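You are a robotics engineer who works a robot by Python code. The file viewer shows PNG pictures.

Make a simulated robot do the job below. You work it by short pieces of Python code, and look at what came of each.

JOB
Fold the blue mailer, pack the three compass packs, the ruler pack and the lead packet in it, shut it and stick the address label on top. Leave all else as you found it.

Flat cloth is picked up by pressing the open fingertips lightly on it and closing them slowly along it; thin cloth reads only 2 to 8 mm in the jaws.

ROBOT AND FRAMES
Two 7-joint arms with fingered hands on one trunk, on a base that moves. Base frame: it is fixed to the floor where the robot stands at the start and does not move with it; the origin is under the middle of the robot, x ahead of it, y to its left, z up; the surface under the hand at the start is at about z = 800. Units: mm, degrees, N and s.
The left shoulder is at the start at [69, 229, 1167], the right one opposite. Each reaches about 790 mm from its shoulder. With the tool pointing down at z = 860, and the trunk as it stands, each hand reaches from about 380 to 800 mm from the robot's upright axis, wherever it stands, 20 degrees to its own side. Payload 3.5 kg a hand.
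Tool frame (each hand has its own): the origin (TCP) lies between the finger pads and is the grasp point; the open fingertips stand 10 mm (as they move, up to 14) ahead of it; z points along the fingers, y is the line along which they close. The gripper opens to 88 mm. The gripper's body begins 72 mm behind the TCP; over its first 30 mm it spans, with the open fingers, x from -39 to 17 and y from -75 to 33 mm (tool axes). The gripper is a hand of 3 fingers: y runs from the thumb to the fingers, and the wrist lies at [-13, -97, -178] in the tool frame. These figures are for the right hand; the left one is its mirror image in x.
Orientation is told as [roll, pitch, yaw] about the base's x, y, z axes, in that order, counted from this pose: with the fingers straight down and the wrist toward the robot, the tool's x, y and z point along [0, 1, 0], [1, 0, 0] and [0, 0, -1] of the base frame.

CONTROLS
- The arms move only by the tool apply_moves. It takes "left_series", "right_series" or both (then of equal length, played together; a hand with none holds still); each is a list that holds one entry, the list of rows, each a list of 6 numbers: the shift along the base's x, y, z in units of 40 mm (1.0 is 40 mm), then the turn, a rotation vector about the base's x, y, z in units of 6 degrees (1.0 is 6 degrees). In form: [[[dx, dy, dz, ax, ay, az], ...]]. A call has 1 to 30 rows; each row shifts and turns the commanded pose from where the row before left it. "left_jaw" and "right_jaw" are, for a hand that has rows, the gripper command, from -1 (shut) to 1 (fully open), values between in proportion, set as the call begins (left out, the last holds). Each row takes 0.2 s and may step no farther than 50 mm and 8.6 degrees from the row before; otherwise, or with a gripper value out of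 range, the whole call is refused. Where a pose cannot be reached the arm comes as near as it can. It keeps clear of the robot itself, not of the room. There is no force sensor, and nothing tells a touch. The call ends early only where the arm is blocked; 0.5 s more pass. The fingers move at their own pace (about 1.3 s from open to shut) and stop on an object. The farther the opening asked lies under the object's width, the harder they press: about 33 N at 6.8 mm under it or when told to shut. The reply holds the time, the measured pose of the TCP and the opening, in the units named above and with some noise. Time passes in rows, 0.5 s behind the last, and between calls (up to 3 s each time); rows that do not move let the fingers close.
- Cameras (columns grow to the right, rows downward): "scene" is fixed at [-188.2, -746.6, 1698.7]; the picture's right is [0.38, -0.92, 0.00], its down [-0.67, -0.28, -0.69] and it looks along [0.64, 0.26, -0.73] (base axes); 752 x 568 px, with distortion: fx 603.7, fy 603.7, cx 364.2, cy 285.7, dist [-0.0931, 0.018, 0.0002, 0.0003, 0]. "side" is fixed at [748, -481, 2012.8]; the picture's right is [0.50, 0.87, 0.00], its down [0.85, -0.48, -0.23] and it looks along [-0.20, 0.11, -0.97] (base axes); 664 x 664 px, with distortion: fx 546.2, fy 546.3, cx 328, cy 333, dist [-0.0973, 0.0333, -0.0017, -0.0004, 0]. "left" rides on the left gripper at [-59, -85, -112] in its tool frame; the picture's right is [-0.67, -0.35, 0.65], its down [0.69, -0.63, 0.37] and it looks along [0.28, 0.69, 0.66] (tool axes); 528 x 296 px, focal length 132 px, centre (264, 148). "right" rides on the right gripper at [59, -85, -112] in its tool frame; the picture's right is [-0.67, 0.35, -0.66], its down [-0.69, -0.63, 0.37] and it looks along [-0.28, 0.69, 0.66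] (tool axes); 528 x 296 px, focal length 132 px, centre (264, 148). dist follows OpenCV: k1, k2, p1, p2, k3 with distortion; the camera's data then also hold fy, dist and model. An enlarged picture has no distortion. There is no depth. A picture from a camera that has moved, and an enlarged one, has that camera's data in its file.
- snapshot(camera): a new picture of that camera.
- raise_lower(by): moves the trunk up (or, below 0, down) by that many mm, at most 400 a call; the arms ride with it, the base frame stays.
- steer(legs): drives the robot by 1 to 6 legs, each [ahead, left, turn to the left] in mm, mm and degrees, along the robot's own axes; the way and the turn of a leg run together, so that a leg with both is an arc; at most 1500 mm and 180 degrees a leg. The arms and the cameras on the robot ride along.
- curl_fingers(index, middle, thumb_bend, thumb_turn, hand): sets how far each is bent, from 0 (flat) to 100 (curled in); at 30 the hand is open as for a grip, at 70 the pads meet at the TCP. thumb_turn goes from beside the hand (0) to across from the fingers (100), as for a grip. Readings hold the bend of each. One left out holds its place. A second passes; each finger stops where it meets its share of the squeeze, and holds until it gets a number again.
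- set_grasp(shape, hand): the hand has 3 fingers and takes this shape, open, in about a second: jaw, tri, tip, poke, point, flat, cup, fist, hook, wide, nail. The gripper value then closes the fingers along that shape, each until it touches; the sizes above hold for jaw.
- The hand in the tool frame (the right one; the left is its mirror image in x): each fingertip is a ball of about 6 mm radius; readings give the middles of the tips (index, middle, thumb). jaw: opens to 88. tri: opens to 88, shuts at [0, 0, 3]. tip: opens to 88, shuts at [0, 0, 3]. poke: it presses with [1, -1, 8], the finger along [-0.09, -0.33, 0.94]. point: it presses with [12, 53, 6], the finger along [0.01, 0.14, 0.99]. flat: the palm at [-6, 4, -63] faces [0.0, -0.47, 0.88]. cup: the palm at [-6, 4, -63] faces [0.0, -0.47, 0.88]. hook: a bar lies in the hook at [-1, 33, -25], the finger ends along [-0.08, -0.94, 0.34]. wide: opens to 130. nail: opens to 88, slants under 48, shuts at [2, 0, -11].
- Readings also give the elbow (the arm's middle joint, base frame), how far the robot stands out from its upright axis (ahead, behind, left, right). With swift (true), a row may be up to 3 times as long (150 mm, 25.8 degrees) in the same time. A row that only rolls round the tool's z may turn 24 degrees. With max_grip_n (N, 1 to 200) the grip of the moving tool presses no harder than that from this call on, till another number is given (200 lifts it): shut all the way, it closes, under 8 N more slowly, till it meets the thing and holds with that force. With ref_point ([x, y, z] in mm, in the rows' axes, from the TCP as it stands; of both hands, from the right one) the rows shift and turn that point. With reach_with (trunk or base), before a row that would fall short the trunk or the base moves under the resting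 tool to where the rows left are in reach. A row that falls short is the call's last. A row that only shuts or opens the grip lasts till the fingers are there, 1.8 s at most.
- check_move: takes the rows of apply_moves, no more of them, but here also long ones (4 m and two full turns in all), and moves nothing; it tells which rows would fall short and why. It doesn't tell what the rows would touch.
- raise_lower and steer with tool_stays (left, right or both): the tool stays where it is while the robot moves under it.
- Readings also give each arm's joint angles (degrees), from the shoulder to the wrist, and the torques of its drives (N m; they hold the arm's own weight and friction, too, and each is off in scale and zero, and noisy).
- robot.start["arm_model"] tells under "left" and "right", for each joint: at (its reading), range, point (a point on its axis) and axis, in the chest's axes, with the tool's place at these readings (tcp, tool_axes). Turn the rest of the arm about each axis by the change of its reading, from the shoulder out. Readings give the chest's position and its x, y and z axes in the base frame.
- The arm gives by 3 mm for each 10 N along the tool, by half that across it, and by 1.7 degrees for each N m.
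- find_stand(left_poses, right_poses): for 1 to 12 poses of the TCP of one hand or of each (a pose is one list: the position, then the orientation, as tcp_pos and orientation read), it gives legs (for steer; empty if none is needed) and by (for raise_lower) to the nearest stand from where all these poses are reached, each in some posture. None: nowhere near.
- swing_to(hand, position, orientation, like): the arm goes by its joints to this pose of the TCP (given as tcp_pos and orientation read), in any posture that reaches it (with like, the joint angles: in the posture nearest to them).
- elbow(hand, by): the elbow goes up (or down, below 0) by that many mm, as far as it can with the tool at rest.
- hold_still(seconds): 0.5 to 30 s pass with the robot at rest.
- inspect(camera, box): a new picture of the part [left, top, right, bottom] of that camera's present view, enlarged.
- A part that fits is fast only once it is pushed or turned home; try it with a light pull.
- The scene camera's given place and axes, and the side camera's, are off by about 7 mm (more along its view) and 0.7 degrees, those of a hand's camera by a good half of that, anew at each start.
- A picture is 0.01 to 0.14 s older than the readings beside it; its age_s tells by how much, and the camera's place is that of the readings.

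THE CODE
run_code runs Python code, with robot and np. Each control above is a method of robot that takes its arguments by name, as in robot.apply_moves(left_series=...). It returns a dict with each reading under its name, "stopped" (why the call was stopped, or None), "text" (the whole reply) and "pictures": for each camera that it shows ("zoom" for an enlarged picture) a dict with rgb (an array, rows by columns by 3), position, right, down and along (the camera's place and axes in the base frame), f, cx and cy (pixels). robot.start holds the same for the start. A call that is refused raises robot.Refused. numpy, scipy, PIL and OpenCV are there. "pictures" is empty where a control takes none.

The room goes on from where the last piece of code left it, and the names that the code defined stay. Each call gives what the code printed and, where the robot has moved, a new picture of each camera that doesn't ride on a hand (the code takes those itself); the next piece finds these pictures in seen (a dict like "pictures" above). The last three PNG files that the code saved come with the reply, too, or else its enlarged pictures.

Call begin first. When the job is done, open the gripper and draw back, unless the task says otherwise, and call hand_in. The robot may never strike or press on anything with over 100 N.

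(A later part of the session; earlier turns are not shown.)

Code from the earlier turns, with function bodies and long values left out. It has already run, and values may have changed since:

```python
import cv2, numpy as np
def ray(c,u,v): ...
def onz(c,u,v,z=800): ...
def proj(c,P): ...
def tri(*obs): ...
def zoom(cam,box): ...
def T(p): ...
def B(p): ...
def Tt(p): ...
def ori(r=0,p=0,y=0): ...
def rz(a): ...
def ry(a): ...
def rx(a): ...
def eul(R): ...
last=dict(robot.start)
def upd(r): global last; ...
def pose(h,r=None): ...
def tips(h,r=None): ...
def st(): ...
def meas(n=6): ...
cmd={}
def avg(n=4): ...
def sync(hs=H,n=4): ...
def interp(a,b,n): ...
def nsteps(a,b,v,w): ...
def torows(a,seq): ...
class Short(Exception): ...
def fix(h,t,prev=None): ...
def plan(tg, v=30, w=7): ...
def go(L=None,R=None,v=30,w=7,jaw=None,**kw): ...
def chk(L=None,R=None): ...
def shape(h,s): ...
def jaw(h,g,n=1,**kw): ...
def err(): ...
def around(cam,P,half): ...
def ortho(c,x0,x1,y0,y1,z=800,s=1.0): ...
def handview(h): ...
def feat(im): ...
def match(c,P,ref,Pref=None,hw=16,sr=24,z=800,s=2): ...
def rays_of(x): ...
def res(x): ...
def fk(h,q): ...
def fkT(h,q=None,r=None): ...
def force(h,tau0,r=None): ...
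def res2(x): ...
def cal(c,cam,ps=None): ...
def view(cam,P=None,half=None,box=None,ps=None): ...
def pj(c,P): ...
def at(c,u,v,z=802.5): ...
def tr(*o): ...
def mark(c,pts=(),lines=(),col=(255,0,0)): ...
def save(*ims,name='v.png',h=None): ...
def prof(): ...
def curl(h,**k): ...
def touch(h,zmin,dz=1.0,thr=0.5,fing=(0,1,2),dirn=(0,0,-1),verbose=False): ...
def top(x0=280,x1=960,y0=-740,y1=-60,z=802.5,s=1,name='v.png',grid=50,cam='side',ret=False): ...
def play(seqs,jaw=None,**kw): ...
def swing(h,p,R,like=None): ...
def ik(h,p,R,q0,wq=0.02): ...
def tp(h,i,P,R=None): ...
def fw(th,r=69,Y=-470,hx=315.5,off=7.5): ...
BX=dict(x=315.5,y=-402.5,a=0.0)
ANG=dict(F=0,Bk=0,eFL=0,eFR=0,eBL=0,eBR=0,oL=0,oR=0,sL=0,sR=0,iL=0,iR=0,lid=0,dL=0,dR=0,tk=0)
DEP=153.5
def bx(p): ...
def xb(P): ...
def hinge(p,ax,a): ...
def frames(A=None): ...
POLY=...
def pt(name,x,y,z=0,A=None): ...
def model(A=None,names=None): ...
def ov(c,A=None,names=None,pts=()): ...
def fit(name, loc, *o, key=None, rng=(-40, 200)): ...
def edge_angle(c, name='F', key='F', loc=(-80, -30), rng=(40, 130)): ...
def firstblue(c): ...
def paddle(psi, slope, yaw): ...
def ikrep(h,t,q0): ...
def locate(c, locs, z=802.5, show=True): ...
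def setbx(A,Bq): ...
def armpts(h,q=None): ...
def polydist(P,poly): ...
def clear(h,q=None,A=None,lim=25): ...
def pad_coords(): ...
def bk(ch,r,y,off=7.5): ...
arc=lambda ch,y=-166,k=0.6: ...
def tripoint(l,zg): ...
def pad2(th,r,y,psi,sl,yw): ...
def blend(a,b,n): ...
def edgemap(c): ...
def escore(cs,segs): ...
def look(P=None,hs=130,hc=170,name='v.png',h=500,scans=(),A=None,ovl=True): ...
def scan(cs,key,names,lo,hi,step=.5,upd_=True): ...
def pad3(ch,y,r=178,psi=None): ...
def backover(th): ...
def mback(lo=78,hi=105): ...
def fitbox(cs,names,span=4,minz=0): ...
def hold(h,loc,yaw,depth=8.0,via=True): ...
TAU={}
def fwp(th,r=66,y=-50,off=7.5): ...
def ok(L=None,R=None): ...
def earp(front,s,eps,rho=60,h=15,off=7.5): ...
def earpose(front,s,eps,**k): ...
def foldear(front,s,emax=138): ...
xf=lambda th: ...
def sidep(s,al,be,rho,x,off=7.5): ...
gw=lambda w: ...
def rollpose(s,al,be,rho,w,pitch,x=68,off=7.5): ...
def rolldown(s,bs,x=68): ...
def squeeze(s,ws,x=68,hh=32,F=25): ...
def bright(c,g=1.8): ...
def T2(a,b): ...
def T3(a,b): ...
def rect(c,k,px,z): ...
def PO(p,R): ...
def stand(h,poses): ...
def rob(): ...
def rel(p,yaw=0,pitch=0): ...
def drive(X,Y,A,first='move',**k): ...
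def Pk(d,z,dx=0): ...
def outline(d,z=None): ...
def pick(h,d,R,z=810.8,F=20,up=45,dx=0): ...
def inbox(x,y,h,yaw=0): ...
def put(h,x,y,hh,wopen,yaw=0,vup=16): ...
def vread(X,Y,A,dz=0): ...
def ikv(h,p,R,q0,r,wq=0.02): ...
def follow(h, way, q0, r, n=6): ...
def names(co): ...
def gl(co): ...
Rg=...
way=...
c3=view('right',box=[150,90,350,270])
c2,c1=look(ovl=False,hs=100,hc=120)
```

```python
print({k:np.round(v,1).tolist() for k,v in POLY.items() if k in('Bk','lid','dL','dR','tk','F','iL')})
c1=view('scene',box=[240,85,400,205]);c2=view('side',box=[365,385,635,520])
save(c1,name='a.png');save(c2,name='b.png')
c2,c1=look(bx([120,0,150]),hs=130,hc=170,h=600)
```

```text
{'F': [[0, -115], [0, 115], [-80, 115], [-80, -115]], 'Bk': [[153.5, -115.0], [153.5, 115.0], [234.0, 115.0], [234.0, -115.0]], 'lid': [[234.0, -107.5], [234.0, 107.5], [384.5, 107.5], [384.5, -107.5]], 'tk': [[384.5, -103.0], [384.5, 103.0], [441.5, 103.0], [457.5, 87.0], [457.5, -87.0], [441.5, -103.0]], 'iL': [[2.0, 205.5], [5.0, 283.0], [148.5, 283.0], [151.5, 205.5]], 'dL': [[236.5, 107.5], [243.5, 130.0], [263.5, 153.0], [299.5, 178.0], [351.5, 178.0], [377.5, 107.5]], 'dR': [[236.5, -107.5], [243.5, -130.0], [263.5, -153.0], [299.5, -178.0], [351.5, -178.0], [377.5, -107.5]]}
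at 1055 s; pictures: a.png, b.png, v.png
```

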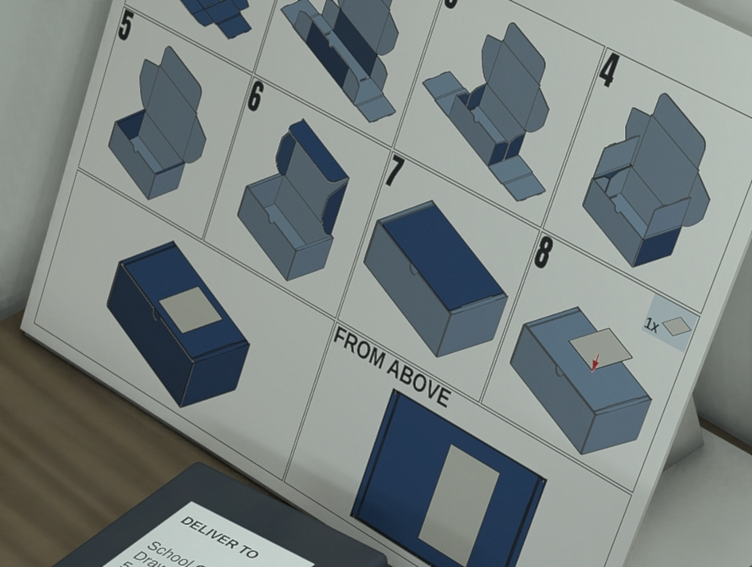

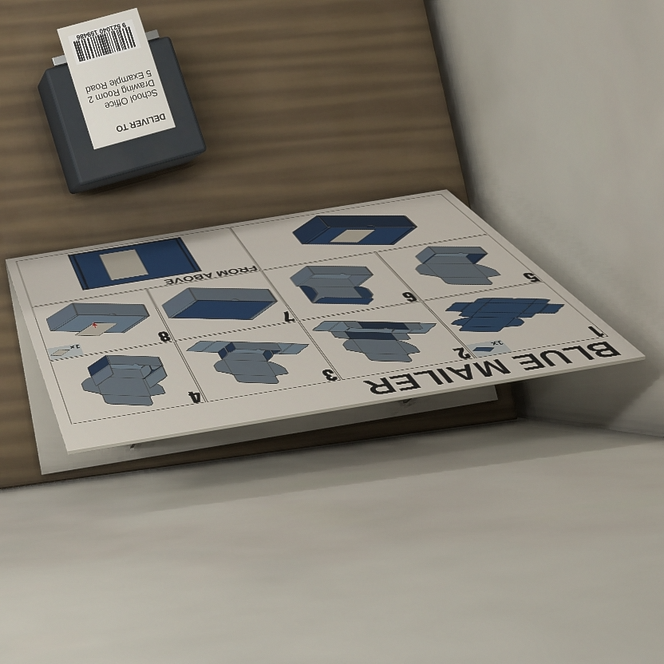

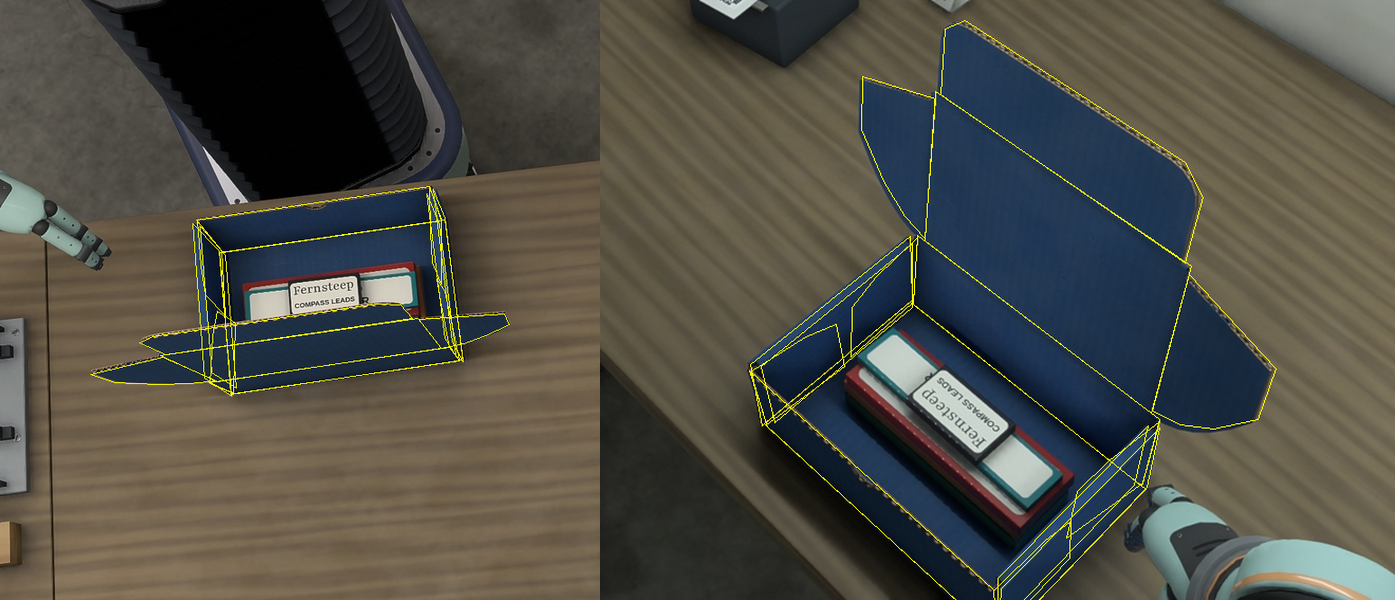

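```python
drive(-40,-400,0,first='turn');st()
shape('left','point');print(last['left_fingertips'])
def flapP(sd,th,s=55,r=46,lam=0,Bk=85,off=7.5):
    n='dL' if sd>0 else 'dR'
    return pt(n,DEP+80.5+s,sd*(107.5+r),-off,{'Bk':Bk,'lid':lam,n:th})
def flapR(sd,yaw=0,roll=72): return rz(BX['a']+(-sd)*yaw)@ori(-sd*roll,0,0)
for th,lam,Bk in ((0,0,85),(20,12,90),(40,22,90),(60,16,90),(90,0,88),(135,0,85)): print(th,xb(flapP(-1,th,lam=lam,Bk=Bk)).round())
h='right';Rr=flapR(-1)
way=[(np.array([480,-680,980.]),flapR(-1,0,45)),tp(h,2,bx([195,-215,135]),Rr),tp(h,2,bx([190,-153,135]),Rr),tp(h,2,bx([100,-145,120]),Rr),tp(h,2,bx([120,-76,135]),Rr)]
follow(h,[cmd[h]]+way,last[h+'_joint angles'],last);ok(None,way)
h='left';Rl=ori(0,0,-10)
way=[tp(h,0,bx([82,-48,150]),Rl),tp(h,0,bx([82,-48,50]),Rl)]
follow(h,[cmd[h]]+way,last[h+'_joint angles'],last);ok(way)
save(view('scene',bx([120,0,100]),170),h=300)
```

```text
robot [ -35.  -403.8] 0.0
left [ 363.7 -157.7  999.8] [  0.    0.  -19.7] w 46.2 nail J [33.9, 60.9, 3.4, 141.0, 110.6, -123.7, 79.8] elb [ 163.6   83.9 1003.2]
right [ 390.  -642.3  959.6] [-0.  -0.1 35.6] w 80.0 jaw J [30.2, 57.1, -0.3, 132.2, 103.5, -108.8, 49.4] elb [ 153.8 -881.6  981.4]
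robot [ -35.  -403.8] 0.0 trunk [-204.0, 251.0] t 1058.8
[[-12.5, 53.9, -1.7], [8.1, -6.7, -46.4], [-16.1, 27.8, -23.1]]
0 [ 173. -154.  134.]
20 [ 134. -153.  132.]
40 [ 111. -148.  123.]
60 [ 104. -137.  123.]
90 [ 112. -115.  137.]
135 [128. -80. 138.]
  e0.0 [ 28.  46.  12. 107. 104. -92.  62.] elb [ 150. -851.  936.] wr [ 418. -785. 1066.]
  e0.0 [ 53.  25.  13.  53. 105. -79.  31.] elb [ 269. -733.  951.] wr [ 582. -747.  966.]
  e0.0 [ 51.  20.   9.  62.  98. -73.  36.] elb [ 261. -708.  931.] wr [ 576. -685.  966.]
  e0.0 [ 33.  19.   7.  90.  95. -74.  47.] elb [ 182. -724.  871.] wr [ 486. -679.  951.]
  e0.0 [ 38.  13.   2.  89.  84. -69.  52.] elb [ 206. -686.  877.] wr [ 504. -609.  966.]
  e0.0 [  70.   22.  -48.  113.   84. -137.  118.] elb [ 318. -139. 1003.] wr [ 368. -404. 1084.]
  e0.0 [  60.   22.  -56.  109.   61. -118.  107.] elb [ 287. -124.  954.] wr [ 368. -404.  984.]
at 1060 s; pictures: scene, side, v.png
```

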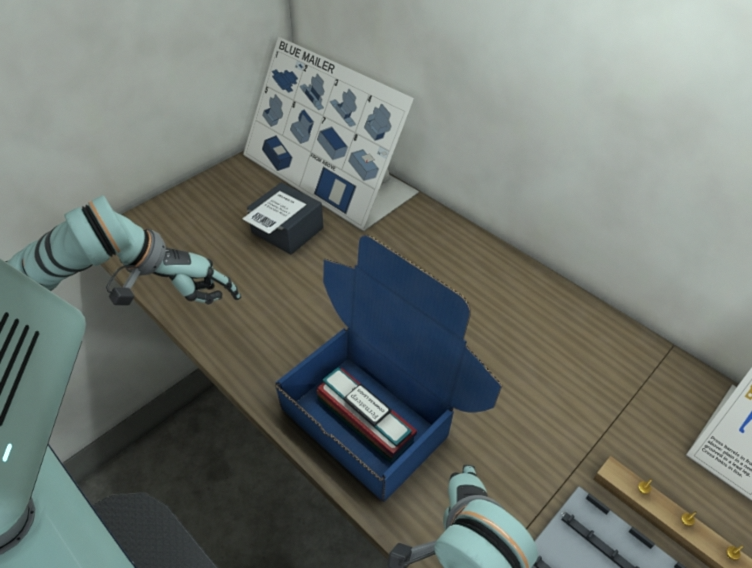

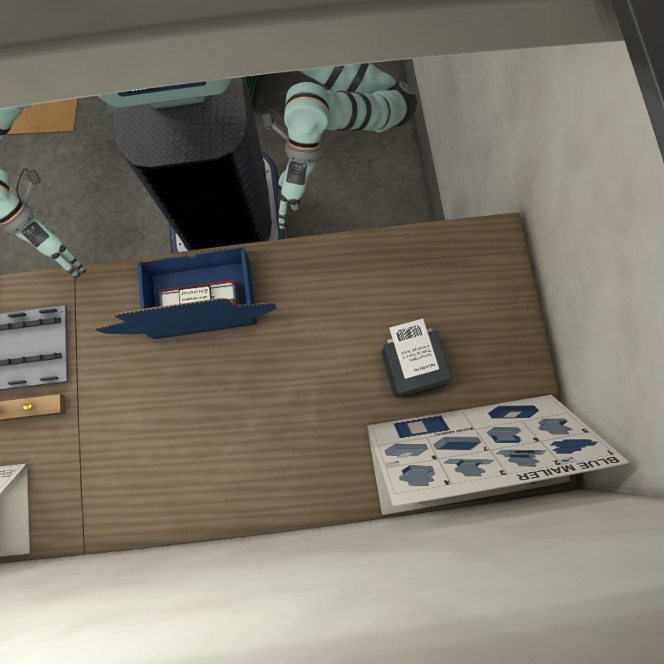

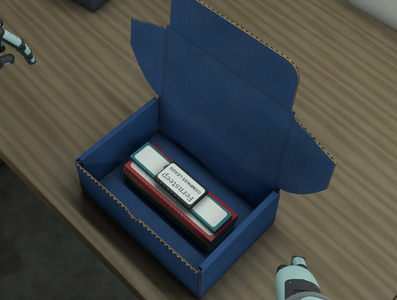

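```python
c2=view('side',bx([80,0,70]),100);c1=view('scene',bx([80,0,70]),120)
s2=c2['rgb'].shape[0]/500;s1=c1['rgb'].shape[0]/500
for u,v in ((719,196),(765,163),(962,340),(921,376)): print(xb(at(c1,(u-500)*s1,v*s1,801.5+46)).round())
print(xb(tr((c2,168*s2,252*s2),(c1,(921-500)*s1,376*s1))[0]),xb(tr((c2,356*s2,228*s2),(c1,(719-500)*s1,196*s1))[0]))
Lw=[tp('left',0,bx([40,120,175]),Rl),tp('left',0,bx([83,-52,150]),Rl),tp('left',0,bx([83,-52,70]),Rl)]
Rw=[(np.array([480,-690,980.]),flapR(-1,0,45)),tp('right',2,bx([195,-225,135]),Rr),tp('right',2,bx([195,-225,135]),Rr)]
go(Lw,Rw,v=28);st();clear('left');clear('right')
c2,c1=look(bx([120,-70,110]),hs=110,hc=150,h=560,ovl=False)
```

```text
[69. 87. 46.]
[106.  85.  46.]
[ 98. -85.  46.]
[ 64. -83.  46.]
[ 61.7 -84.   50.8] [65.6 87.1 50.3]
left [ 432.  -431.2  871.6] [ 0.3  0.  -9.9] w 80.7 point J [63.5, 22.2, -55.7, 110.7, 66.7, -122.2, 110.7] elb [ 298.6 -130.4  967.8]
right [ 643.  -623.3  938.5] [72.  -0.1  1.1] w 80.0 jaw J [52.5, 26.6, 12.7, 55.1, 106.3, -80.0, 31.8] elb [ 265.1 -741.5  949.6]
robot [ -35.  -403.8] 0.0 trunk [-204.0, 251.0] t 1065.3
left clear []
right clear []
at 1065 s; pictures: scene, side, v.png
```

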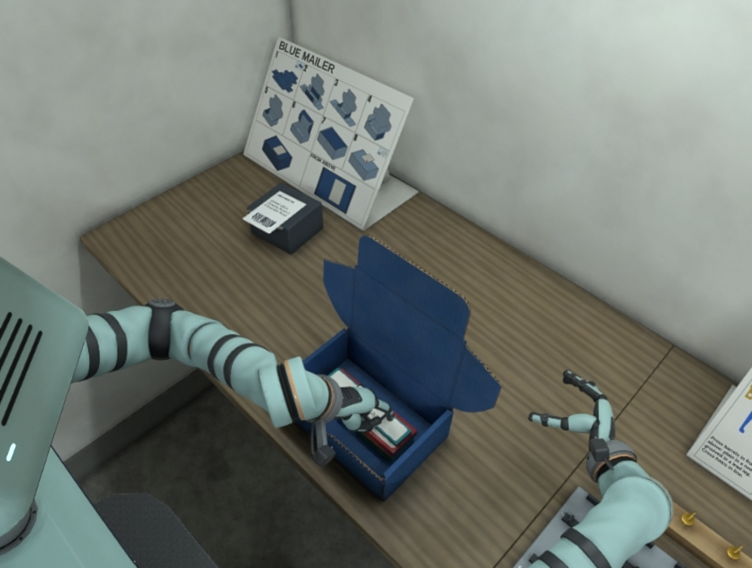

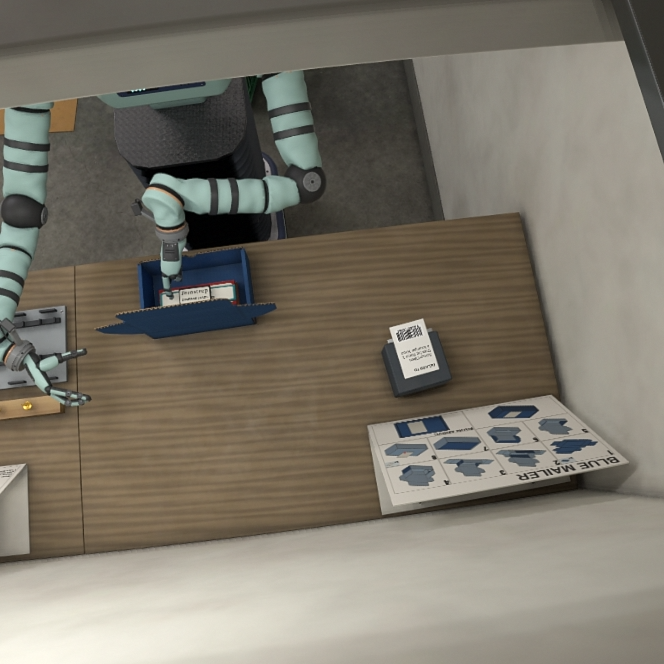

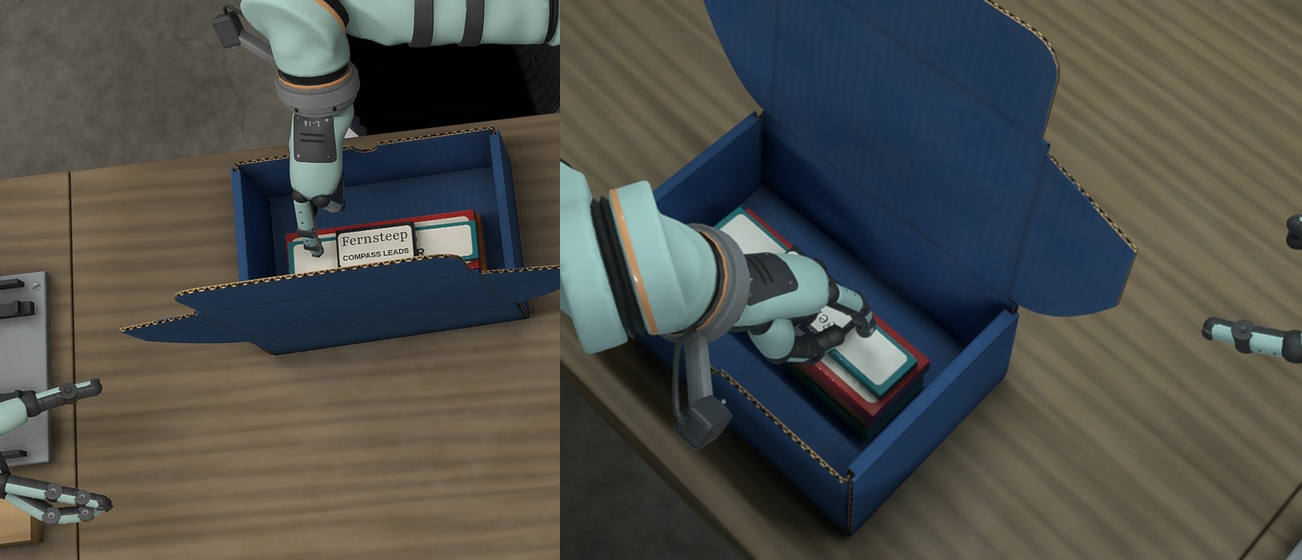

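```python
def press(h,x,y,h0,R,F=17,maxd=16):
    k='L' if h=='left' else 'R'
    go(**{k:[tp(h,0,bx([x,y,h0+12]),R)]},v=6);go(**{k:[tp(h,0,bx([x,y,h0+9]),R)]},v=2);TAU[h]=np.array(last[h+'_joint torques'])
    p0=cmd[h][0].copy()
    for dd in (5,8,10,12,14,16,18):
        if dd>maxd:break
        go(**{k:[p0-[0,0,dd]]},v=3);f=force(h,TAU[h]);print(dd,xb(tips(h)[0]),f.round(1))
        if f[2]>F:break
press('left',82,-52,48,Rl)
go(None,[tp('right',2,bx([195,-154,135]),Rr)],v=15)
print(xb(tips('right')[2]))
c2,c1=look(bx([120,-70,110]),hs=110,hc=150,h=560)
```

```text
5 [ 83.9 -52.5  52.4] [ 1.5 -1.2  0.9]
8 [ 84.8 -52.7  50.3] [ 0.8 -0.9  5.4]
10 [ 84.1 -54.9  52.3] [ 2.  -2.8  7.1]
12 [ 86.1 -52.8  51.7] [ 0.1 -2.1 12. ]
14 [ 85.8 -53.   51.8] [ 1.5 -2.4 15.6]
16 [ 86.2 -53.4  51.3] [ 1.6 -2.1 18.5]
[ 192.9 -153.9  136.5]
at 1073 s; pictures: scene, side, v.png
```

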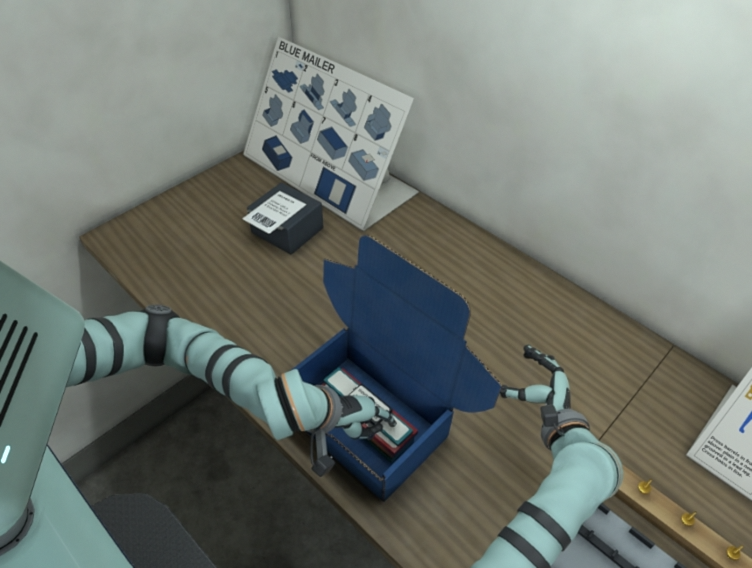

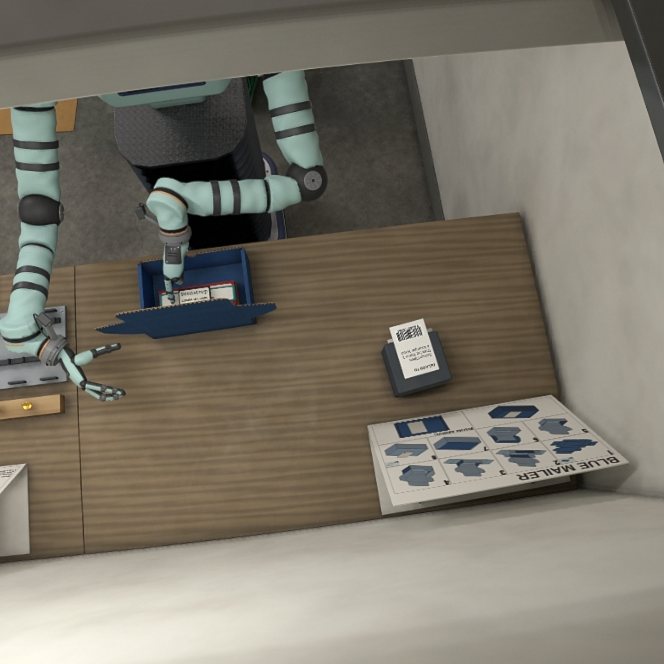

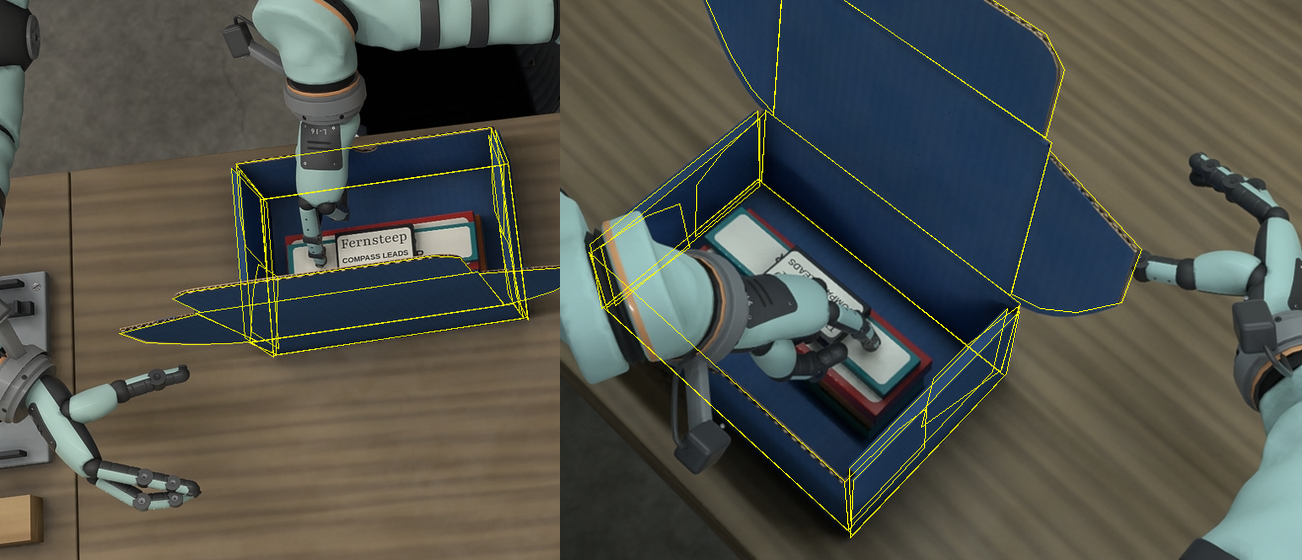

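```python
def scan2(cs,k1,r1,k2,r2,names):
    best=(-1,)
    for a in r1:
        for b in r2:
            segs=[(P[i],P[i+1]) for P in model({k1:a,k2:b},names) for i in range(len(P)-1)];v=escore(cs,segs)
            if v>best[0]:best=(v,a,b)
    ANG[k1],ANG[k2]=float(best[1]),float(best[2]);print(k1,best[1],k2,best[2],'%.3f'%best[0])
def lidlook(sd,lo,hi,lam=(-10,40),P=None,h=560,ovl=True):
    n='dL' if sd>0 else 'dR';o='dR' if sd>0 else 'dL'
    P=bx([110,40*sd,150]) if P is None else P
    c2=view('side',P,125);c1=view('scene',P,165)
    scan2([c1,c2],'Bk',np.arange(83,92.1,1.5),'lid',np.arange(lam[0],lam[1],1.),['lid','tk',o])
    scan([c1,c2],n,[n],lo,hi,1)
    save(*((ov(c2,None,['lid','tk','dL','dR','Bk','F']),ov(c1,None,['lid','tk','dL','dR','Bk','F'])) if ovl else (c2,c1)),h=h)
    return c2,c1
def inflap(sd,h,i=2):
    n='dL' if sd>0 else 'dR';q=np.linalg.inv(frames()[n])@np.r_[tips(h)[i],1];print('tip in flap: s %.0f r %.0f off %.0f'%(q[0]-DEP-80.5,abs(q[1])-107.5,-q[2]),'local',xb(tips(h)[i]).round())
go(None,[tp('right',2,bx([165,-154,134]),Rr),tp('right',2,bx([134,-153,131]),Rr),tp('right',2,bx([120,-150,127]),Rr)],v=8)
c2,c1=lidlook(-1,0,70);inflap(-1,'right')
```

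```text
Bk 90.5 lid 11.0 0.066
dR 36.0 score 0.103 mean 0.049
tip in flap: s 53 r 48 off 7 local [ 121. -150.  128.]
at 1075 s; pictures: scene, side, v.png
```

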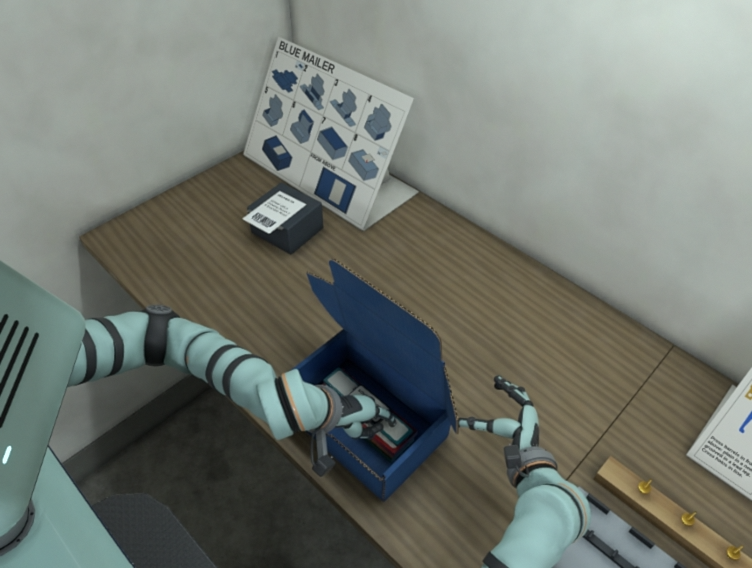

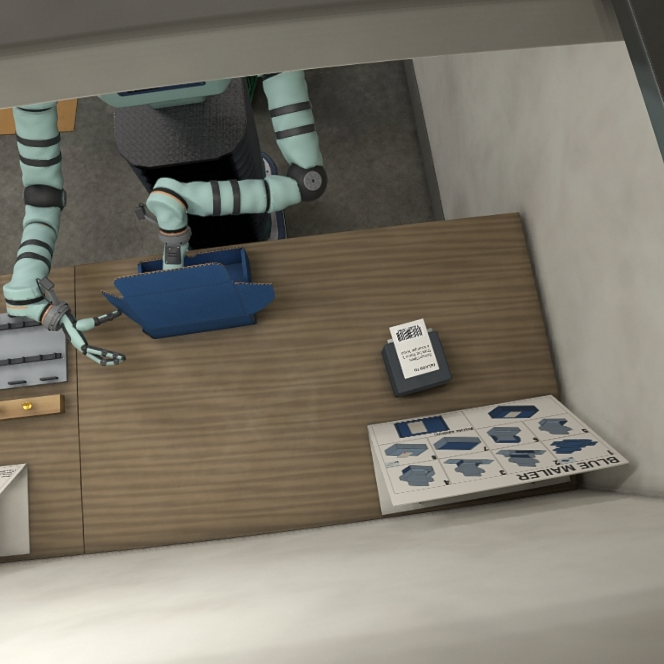

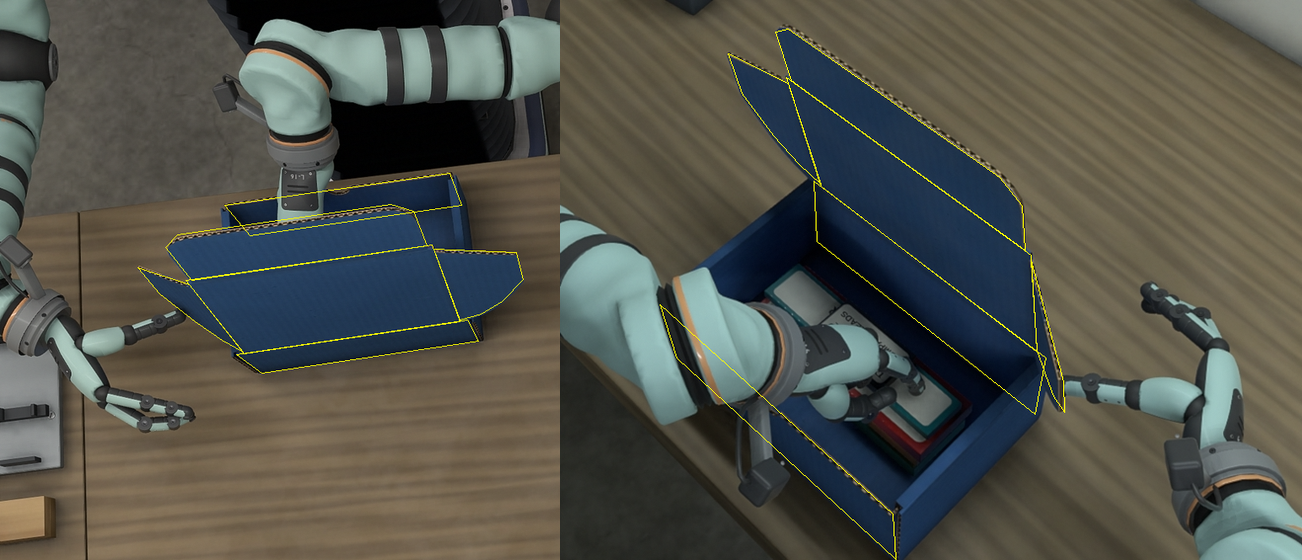

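```python
W=[flapP(-1,th,s=58,r=46,lam=lam,Bk=Bk) for th,lam,Bk in ((50,11,90),(65,8,90),(78,5,90),(90,2,89))]
print([xb(p).round() for p in W])
go(None,[tp('right',2,p,Rr) for p in W],v=7)
c2,c1=lidlook(-1,60,120);inflap(-1,'right');print(xb(tips('right')[0]),xb(tips('right')[1]))
```

```text
[array([ 113., -143.,  132.]), array([ 107., -134.,  133.]), array([ 105., -124.,  134.]), array([ 108., -115.,  138.])]
Bk 90.5 lid 1.0 0.073
dR 85.0 score 0.137 mean 0.092
tip in flap: s 59 r 48 off 4 local [ 104. -116.  139.]
[ 200.9 -112.   142.3] [ 200.4 -115.3  128.1]
at 1077 s; pictures: scene, side, v.png
```

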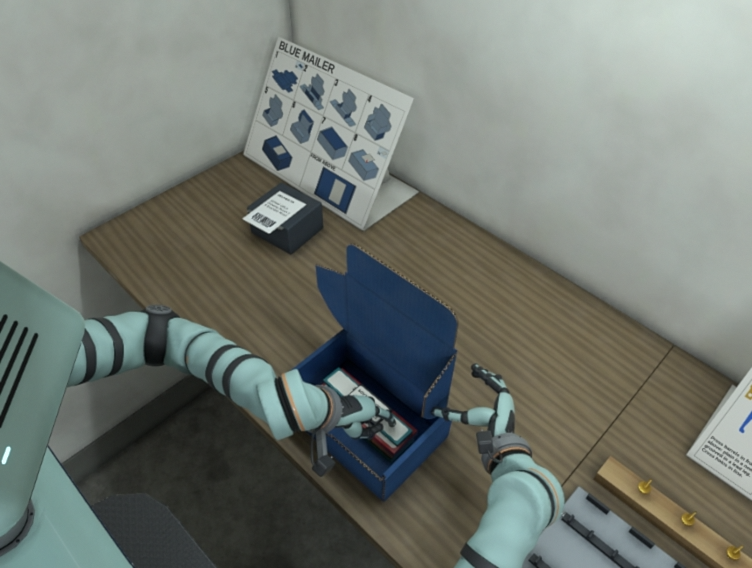

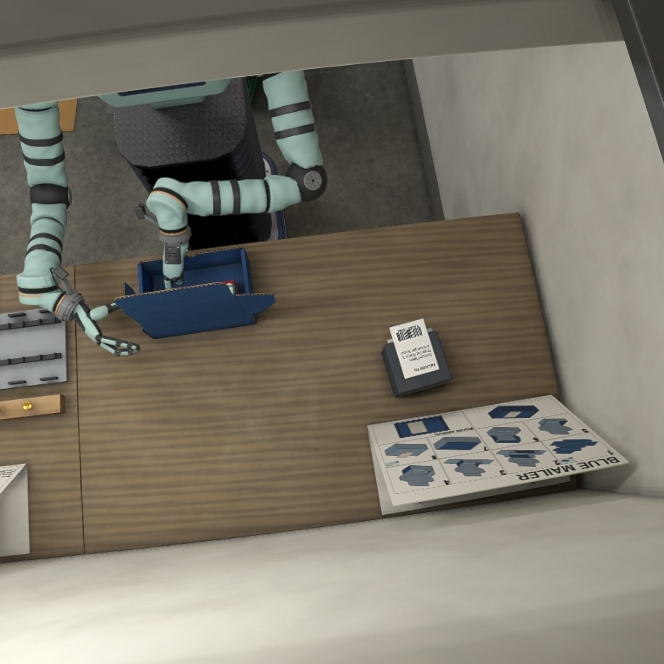

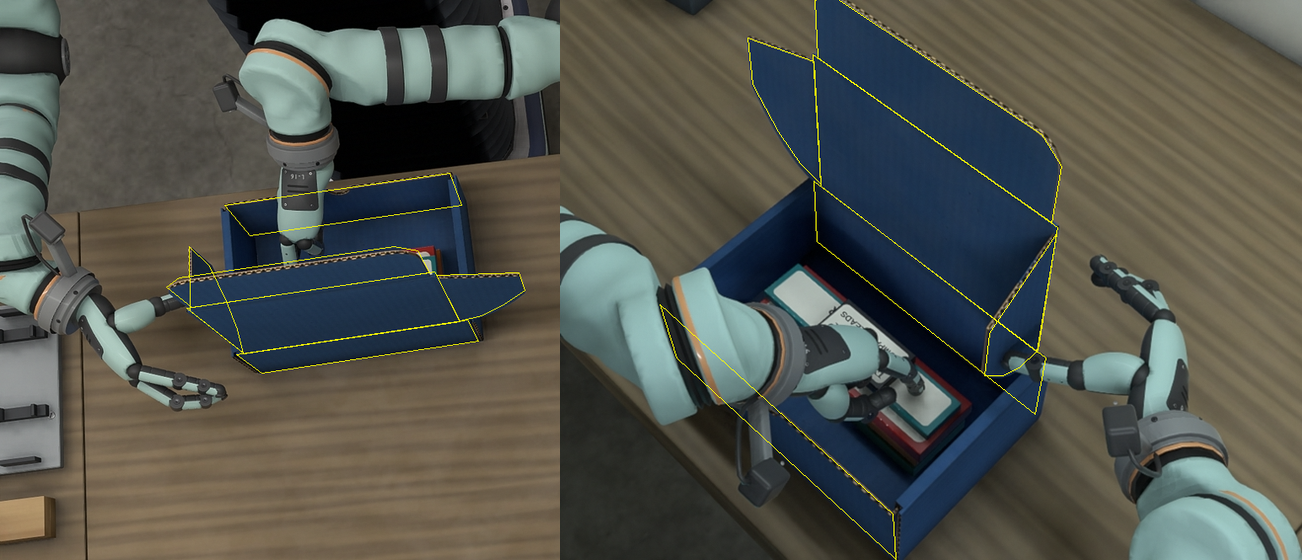

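```python
p=cmd['right'][0]+rz(BX['a'])@[-7,0,4]
play({'right':interp(cmd['right'],(p,Rr),3)},{'right':gw(44)});print([xb(t).round() for t in tips('right')],last['right_grip_width'])
go(None,[tp('right',2,bx([114,-100,147]),Rr),tp('right',2,bx([116,-84,150]),Rr)],v=6)
c2,c1=lidlook(-1,95,150,lam=(-15,10));inflap(-1,'right');print([xb(t).round() for t in tips('right')])
```

```text
[array([ 172., -113.,  148.]), array([ 175., -118.,  134.]), array([ 123., -117.,  143.])] 40.9
Bk 90.5 lid 0.0 0.077
dR 127.0 score 0.116 mean 0.092
tip in flap: s 72 r 46 off 6 local [112. -85. 153.]
[array([168., -82., 157.]), array([167., -87., 145.]), array([112., -85., 153.])]
at 1080 s; pictures: scene, side, v.png
```

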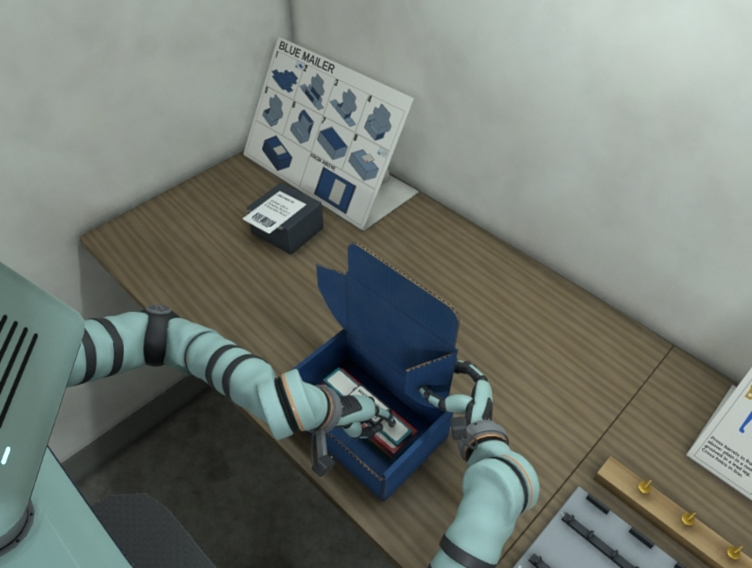

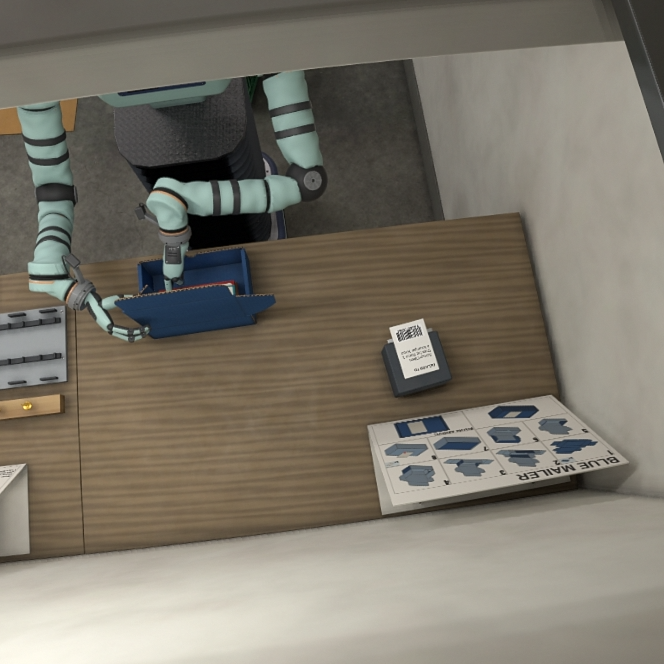

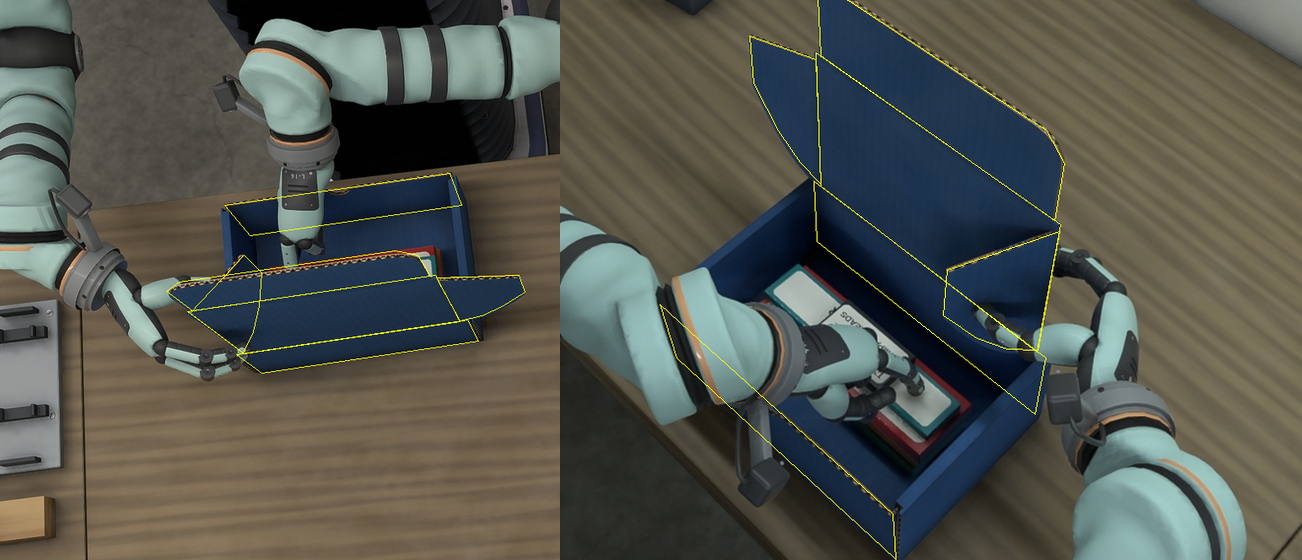

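```python
go(None,[tp('right',2,bx([115,-105,148]),Rr),tp('right',2,bx([115,-145,146]),Rr)],v=9)
c2,c1=lidlook(-1,55,120,lam=(-15,10));inflap(-1,'right')
```

```text
Bk 90.5 lid 0.0 0.070
dR 82.0 score 0.147 mean 0.089
tip in flap: s 68 r 42 off 32 local [ 115. -145.  148.]
at 1082 s; pictures: scene, side, v.png
```

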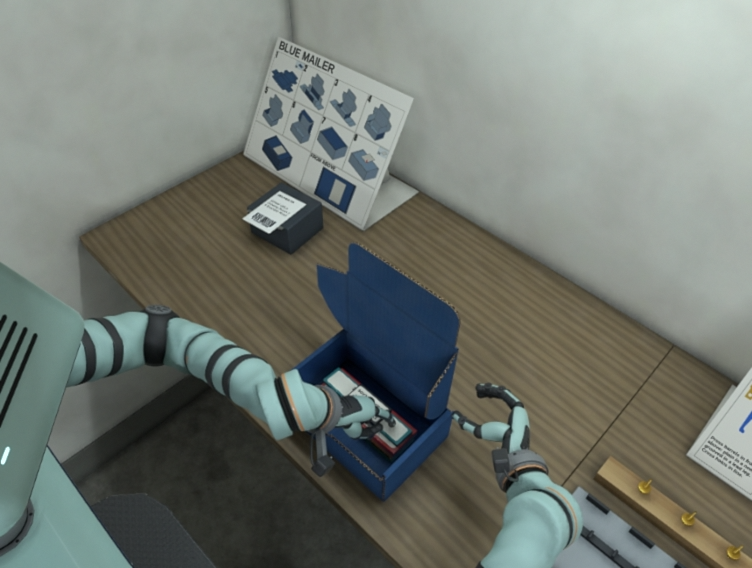

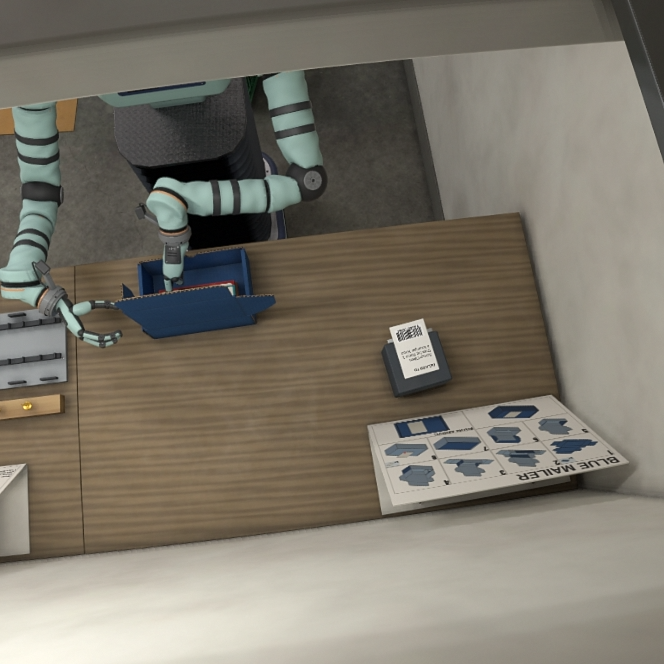

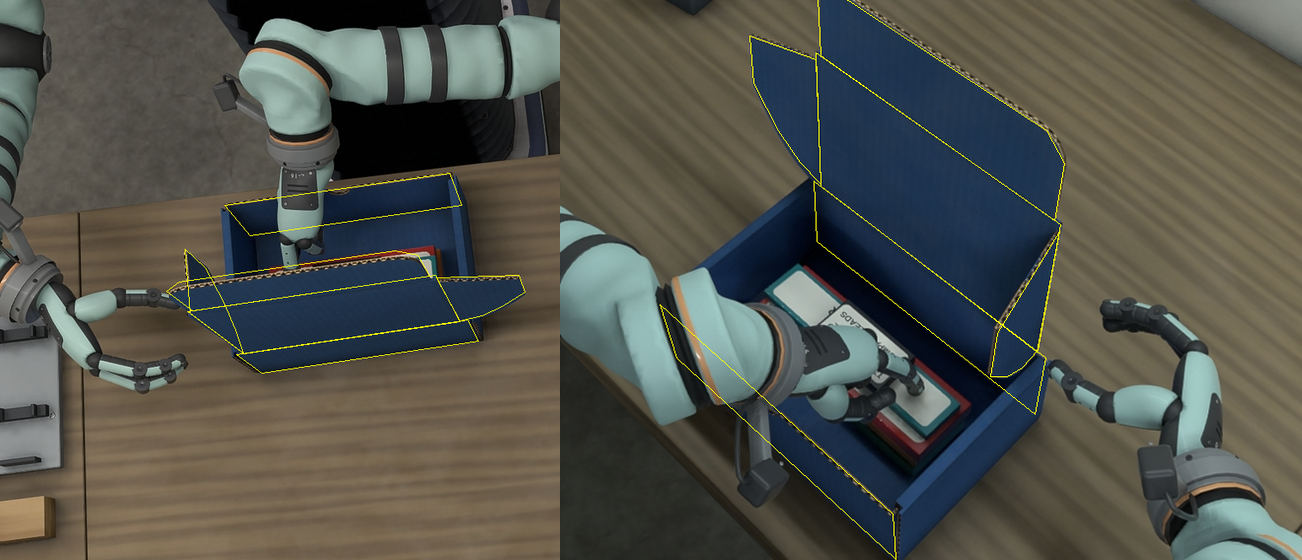

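```python
go(None,[tp('right',2,bx([115,-110,148]),Rr),tp('right',2,bx([116,-78,151]),Rr)],v=8)
q=xb(tips('right')[2]);dd=153-q[0];uu=107.5-abs(q[1]);print(q,90+np.degrees(np.arctan2(uu,dd)+np.arcsin(7.5/np.hypot(uu,dd))))
c2,c1=lidlook(-1,95,150,lam=(-15,10))
go(None,[tp('right',2,bx([114,-105,148]),Rr),tp('right',2,bx([113,-150,146]),Rr)],v=9)
c2,c1=lidlook(-1,55,120,lam=(-15,10));inflap(-1,'right')
```

```text
[113.6 -77.8 152. ] 135.69849228138006
Bk 92.0 lid -3.0 0.075
dR 131.0 score 0.108 mean 0.082
Bk 89.0 lid 2.0 0.071
dR 90.0 score 0.131 mean 0.085
tip in flap: s 68 r 41 off 43 local [ 112. -151.  148.]
at 1088 s; pictures: scene, side, v.png
```

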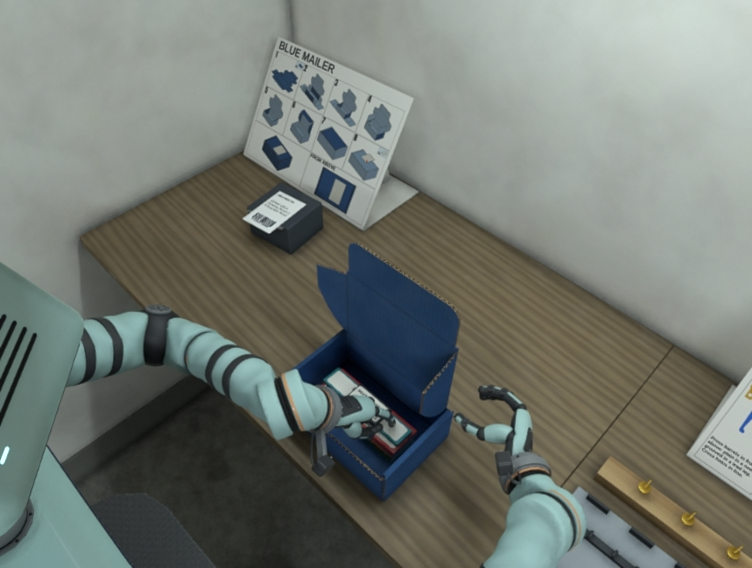

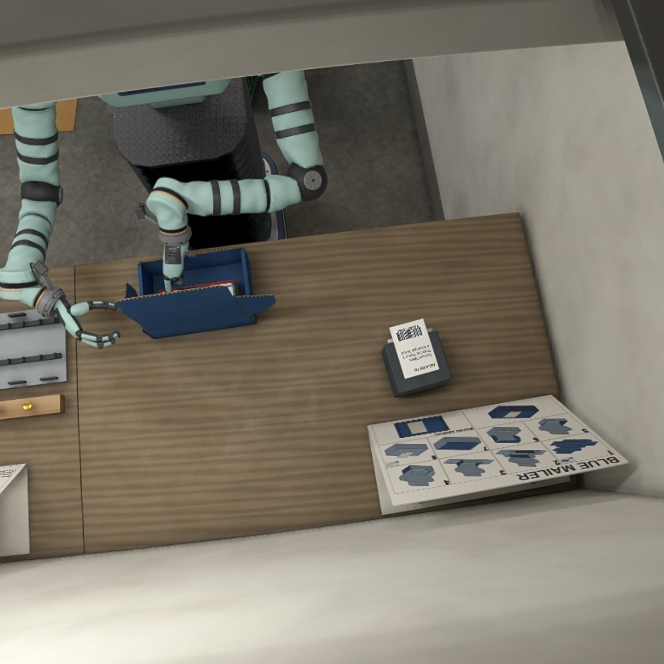

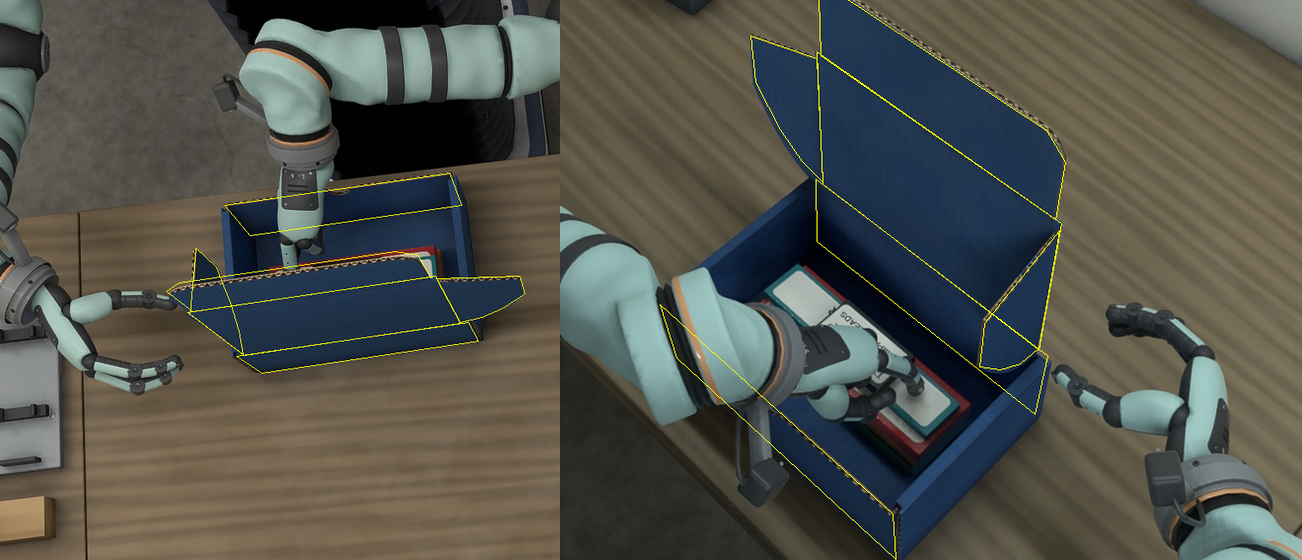

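```python
ANG.update(Bk=90.,lid=0.5,dR=90.)
go([tp('left',0,bx([83,-53,62]),Rl)],v=4)
Rr0=ori(0,0,10);Rl1=flapR(1)
Lw=[tp('left',0,bx([70,-40,150]),Rl),tp('left',0,bx([40,200,185]),Rl)]
Rw=[tp('right',2,bx([100,-200,160]),Rr),(bx([10,-230,185]),ori(0,0,20))]
if ok(Lw,Rw):
    go(Lw,Rw,v=28);shape('right','point');shape('left','jaw');jaw('left',gw(82),n=2)
    Lw=[(np.array([480,-110,980.]),flapR(1,0,45)),tp('left',2,bx([185,225,137]),Rl1),tp('left',2,bx([185,225,137]),Rl1)]
    Rw=[tp('right',0,bx([40,-120,175]),Rr0),tp('right',0,bx([60,45,160]),Rr0),tp('right',0,bx([82,54,70]),Rr0)]
    if ok(Lw,Rw):
        go(Lw,Rw,v=26);st();clear('left');clear('right')
c2,c1=look(bx([110,40,130]),hs=125,hc=165,h=560,ovl=False)
```

```text
left [ 625.7 -171.2  941.1] [-72.   -0.1   1.1] w 80.5 jaw J [48.9, 21.3, 23.3, 64.2, 98.4, -86.6, 37.9] elb [253.8 -81.  926. ]
right [ 425.1 -369.7  873.5] [ 0.   0.1 10.2] w 80.5 point J [67.8, 23.5, -60.0, 110.7, 68.9, -119.6, 114.2] elb [ 306.6 -678.4  989.6]
robot [ -35.  -403.8] 0.0 trunk [-204.0, 251.0] t 1101.4
left clear []
right clear []
at 1101 s; pictures: scene, side, v.png
```

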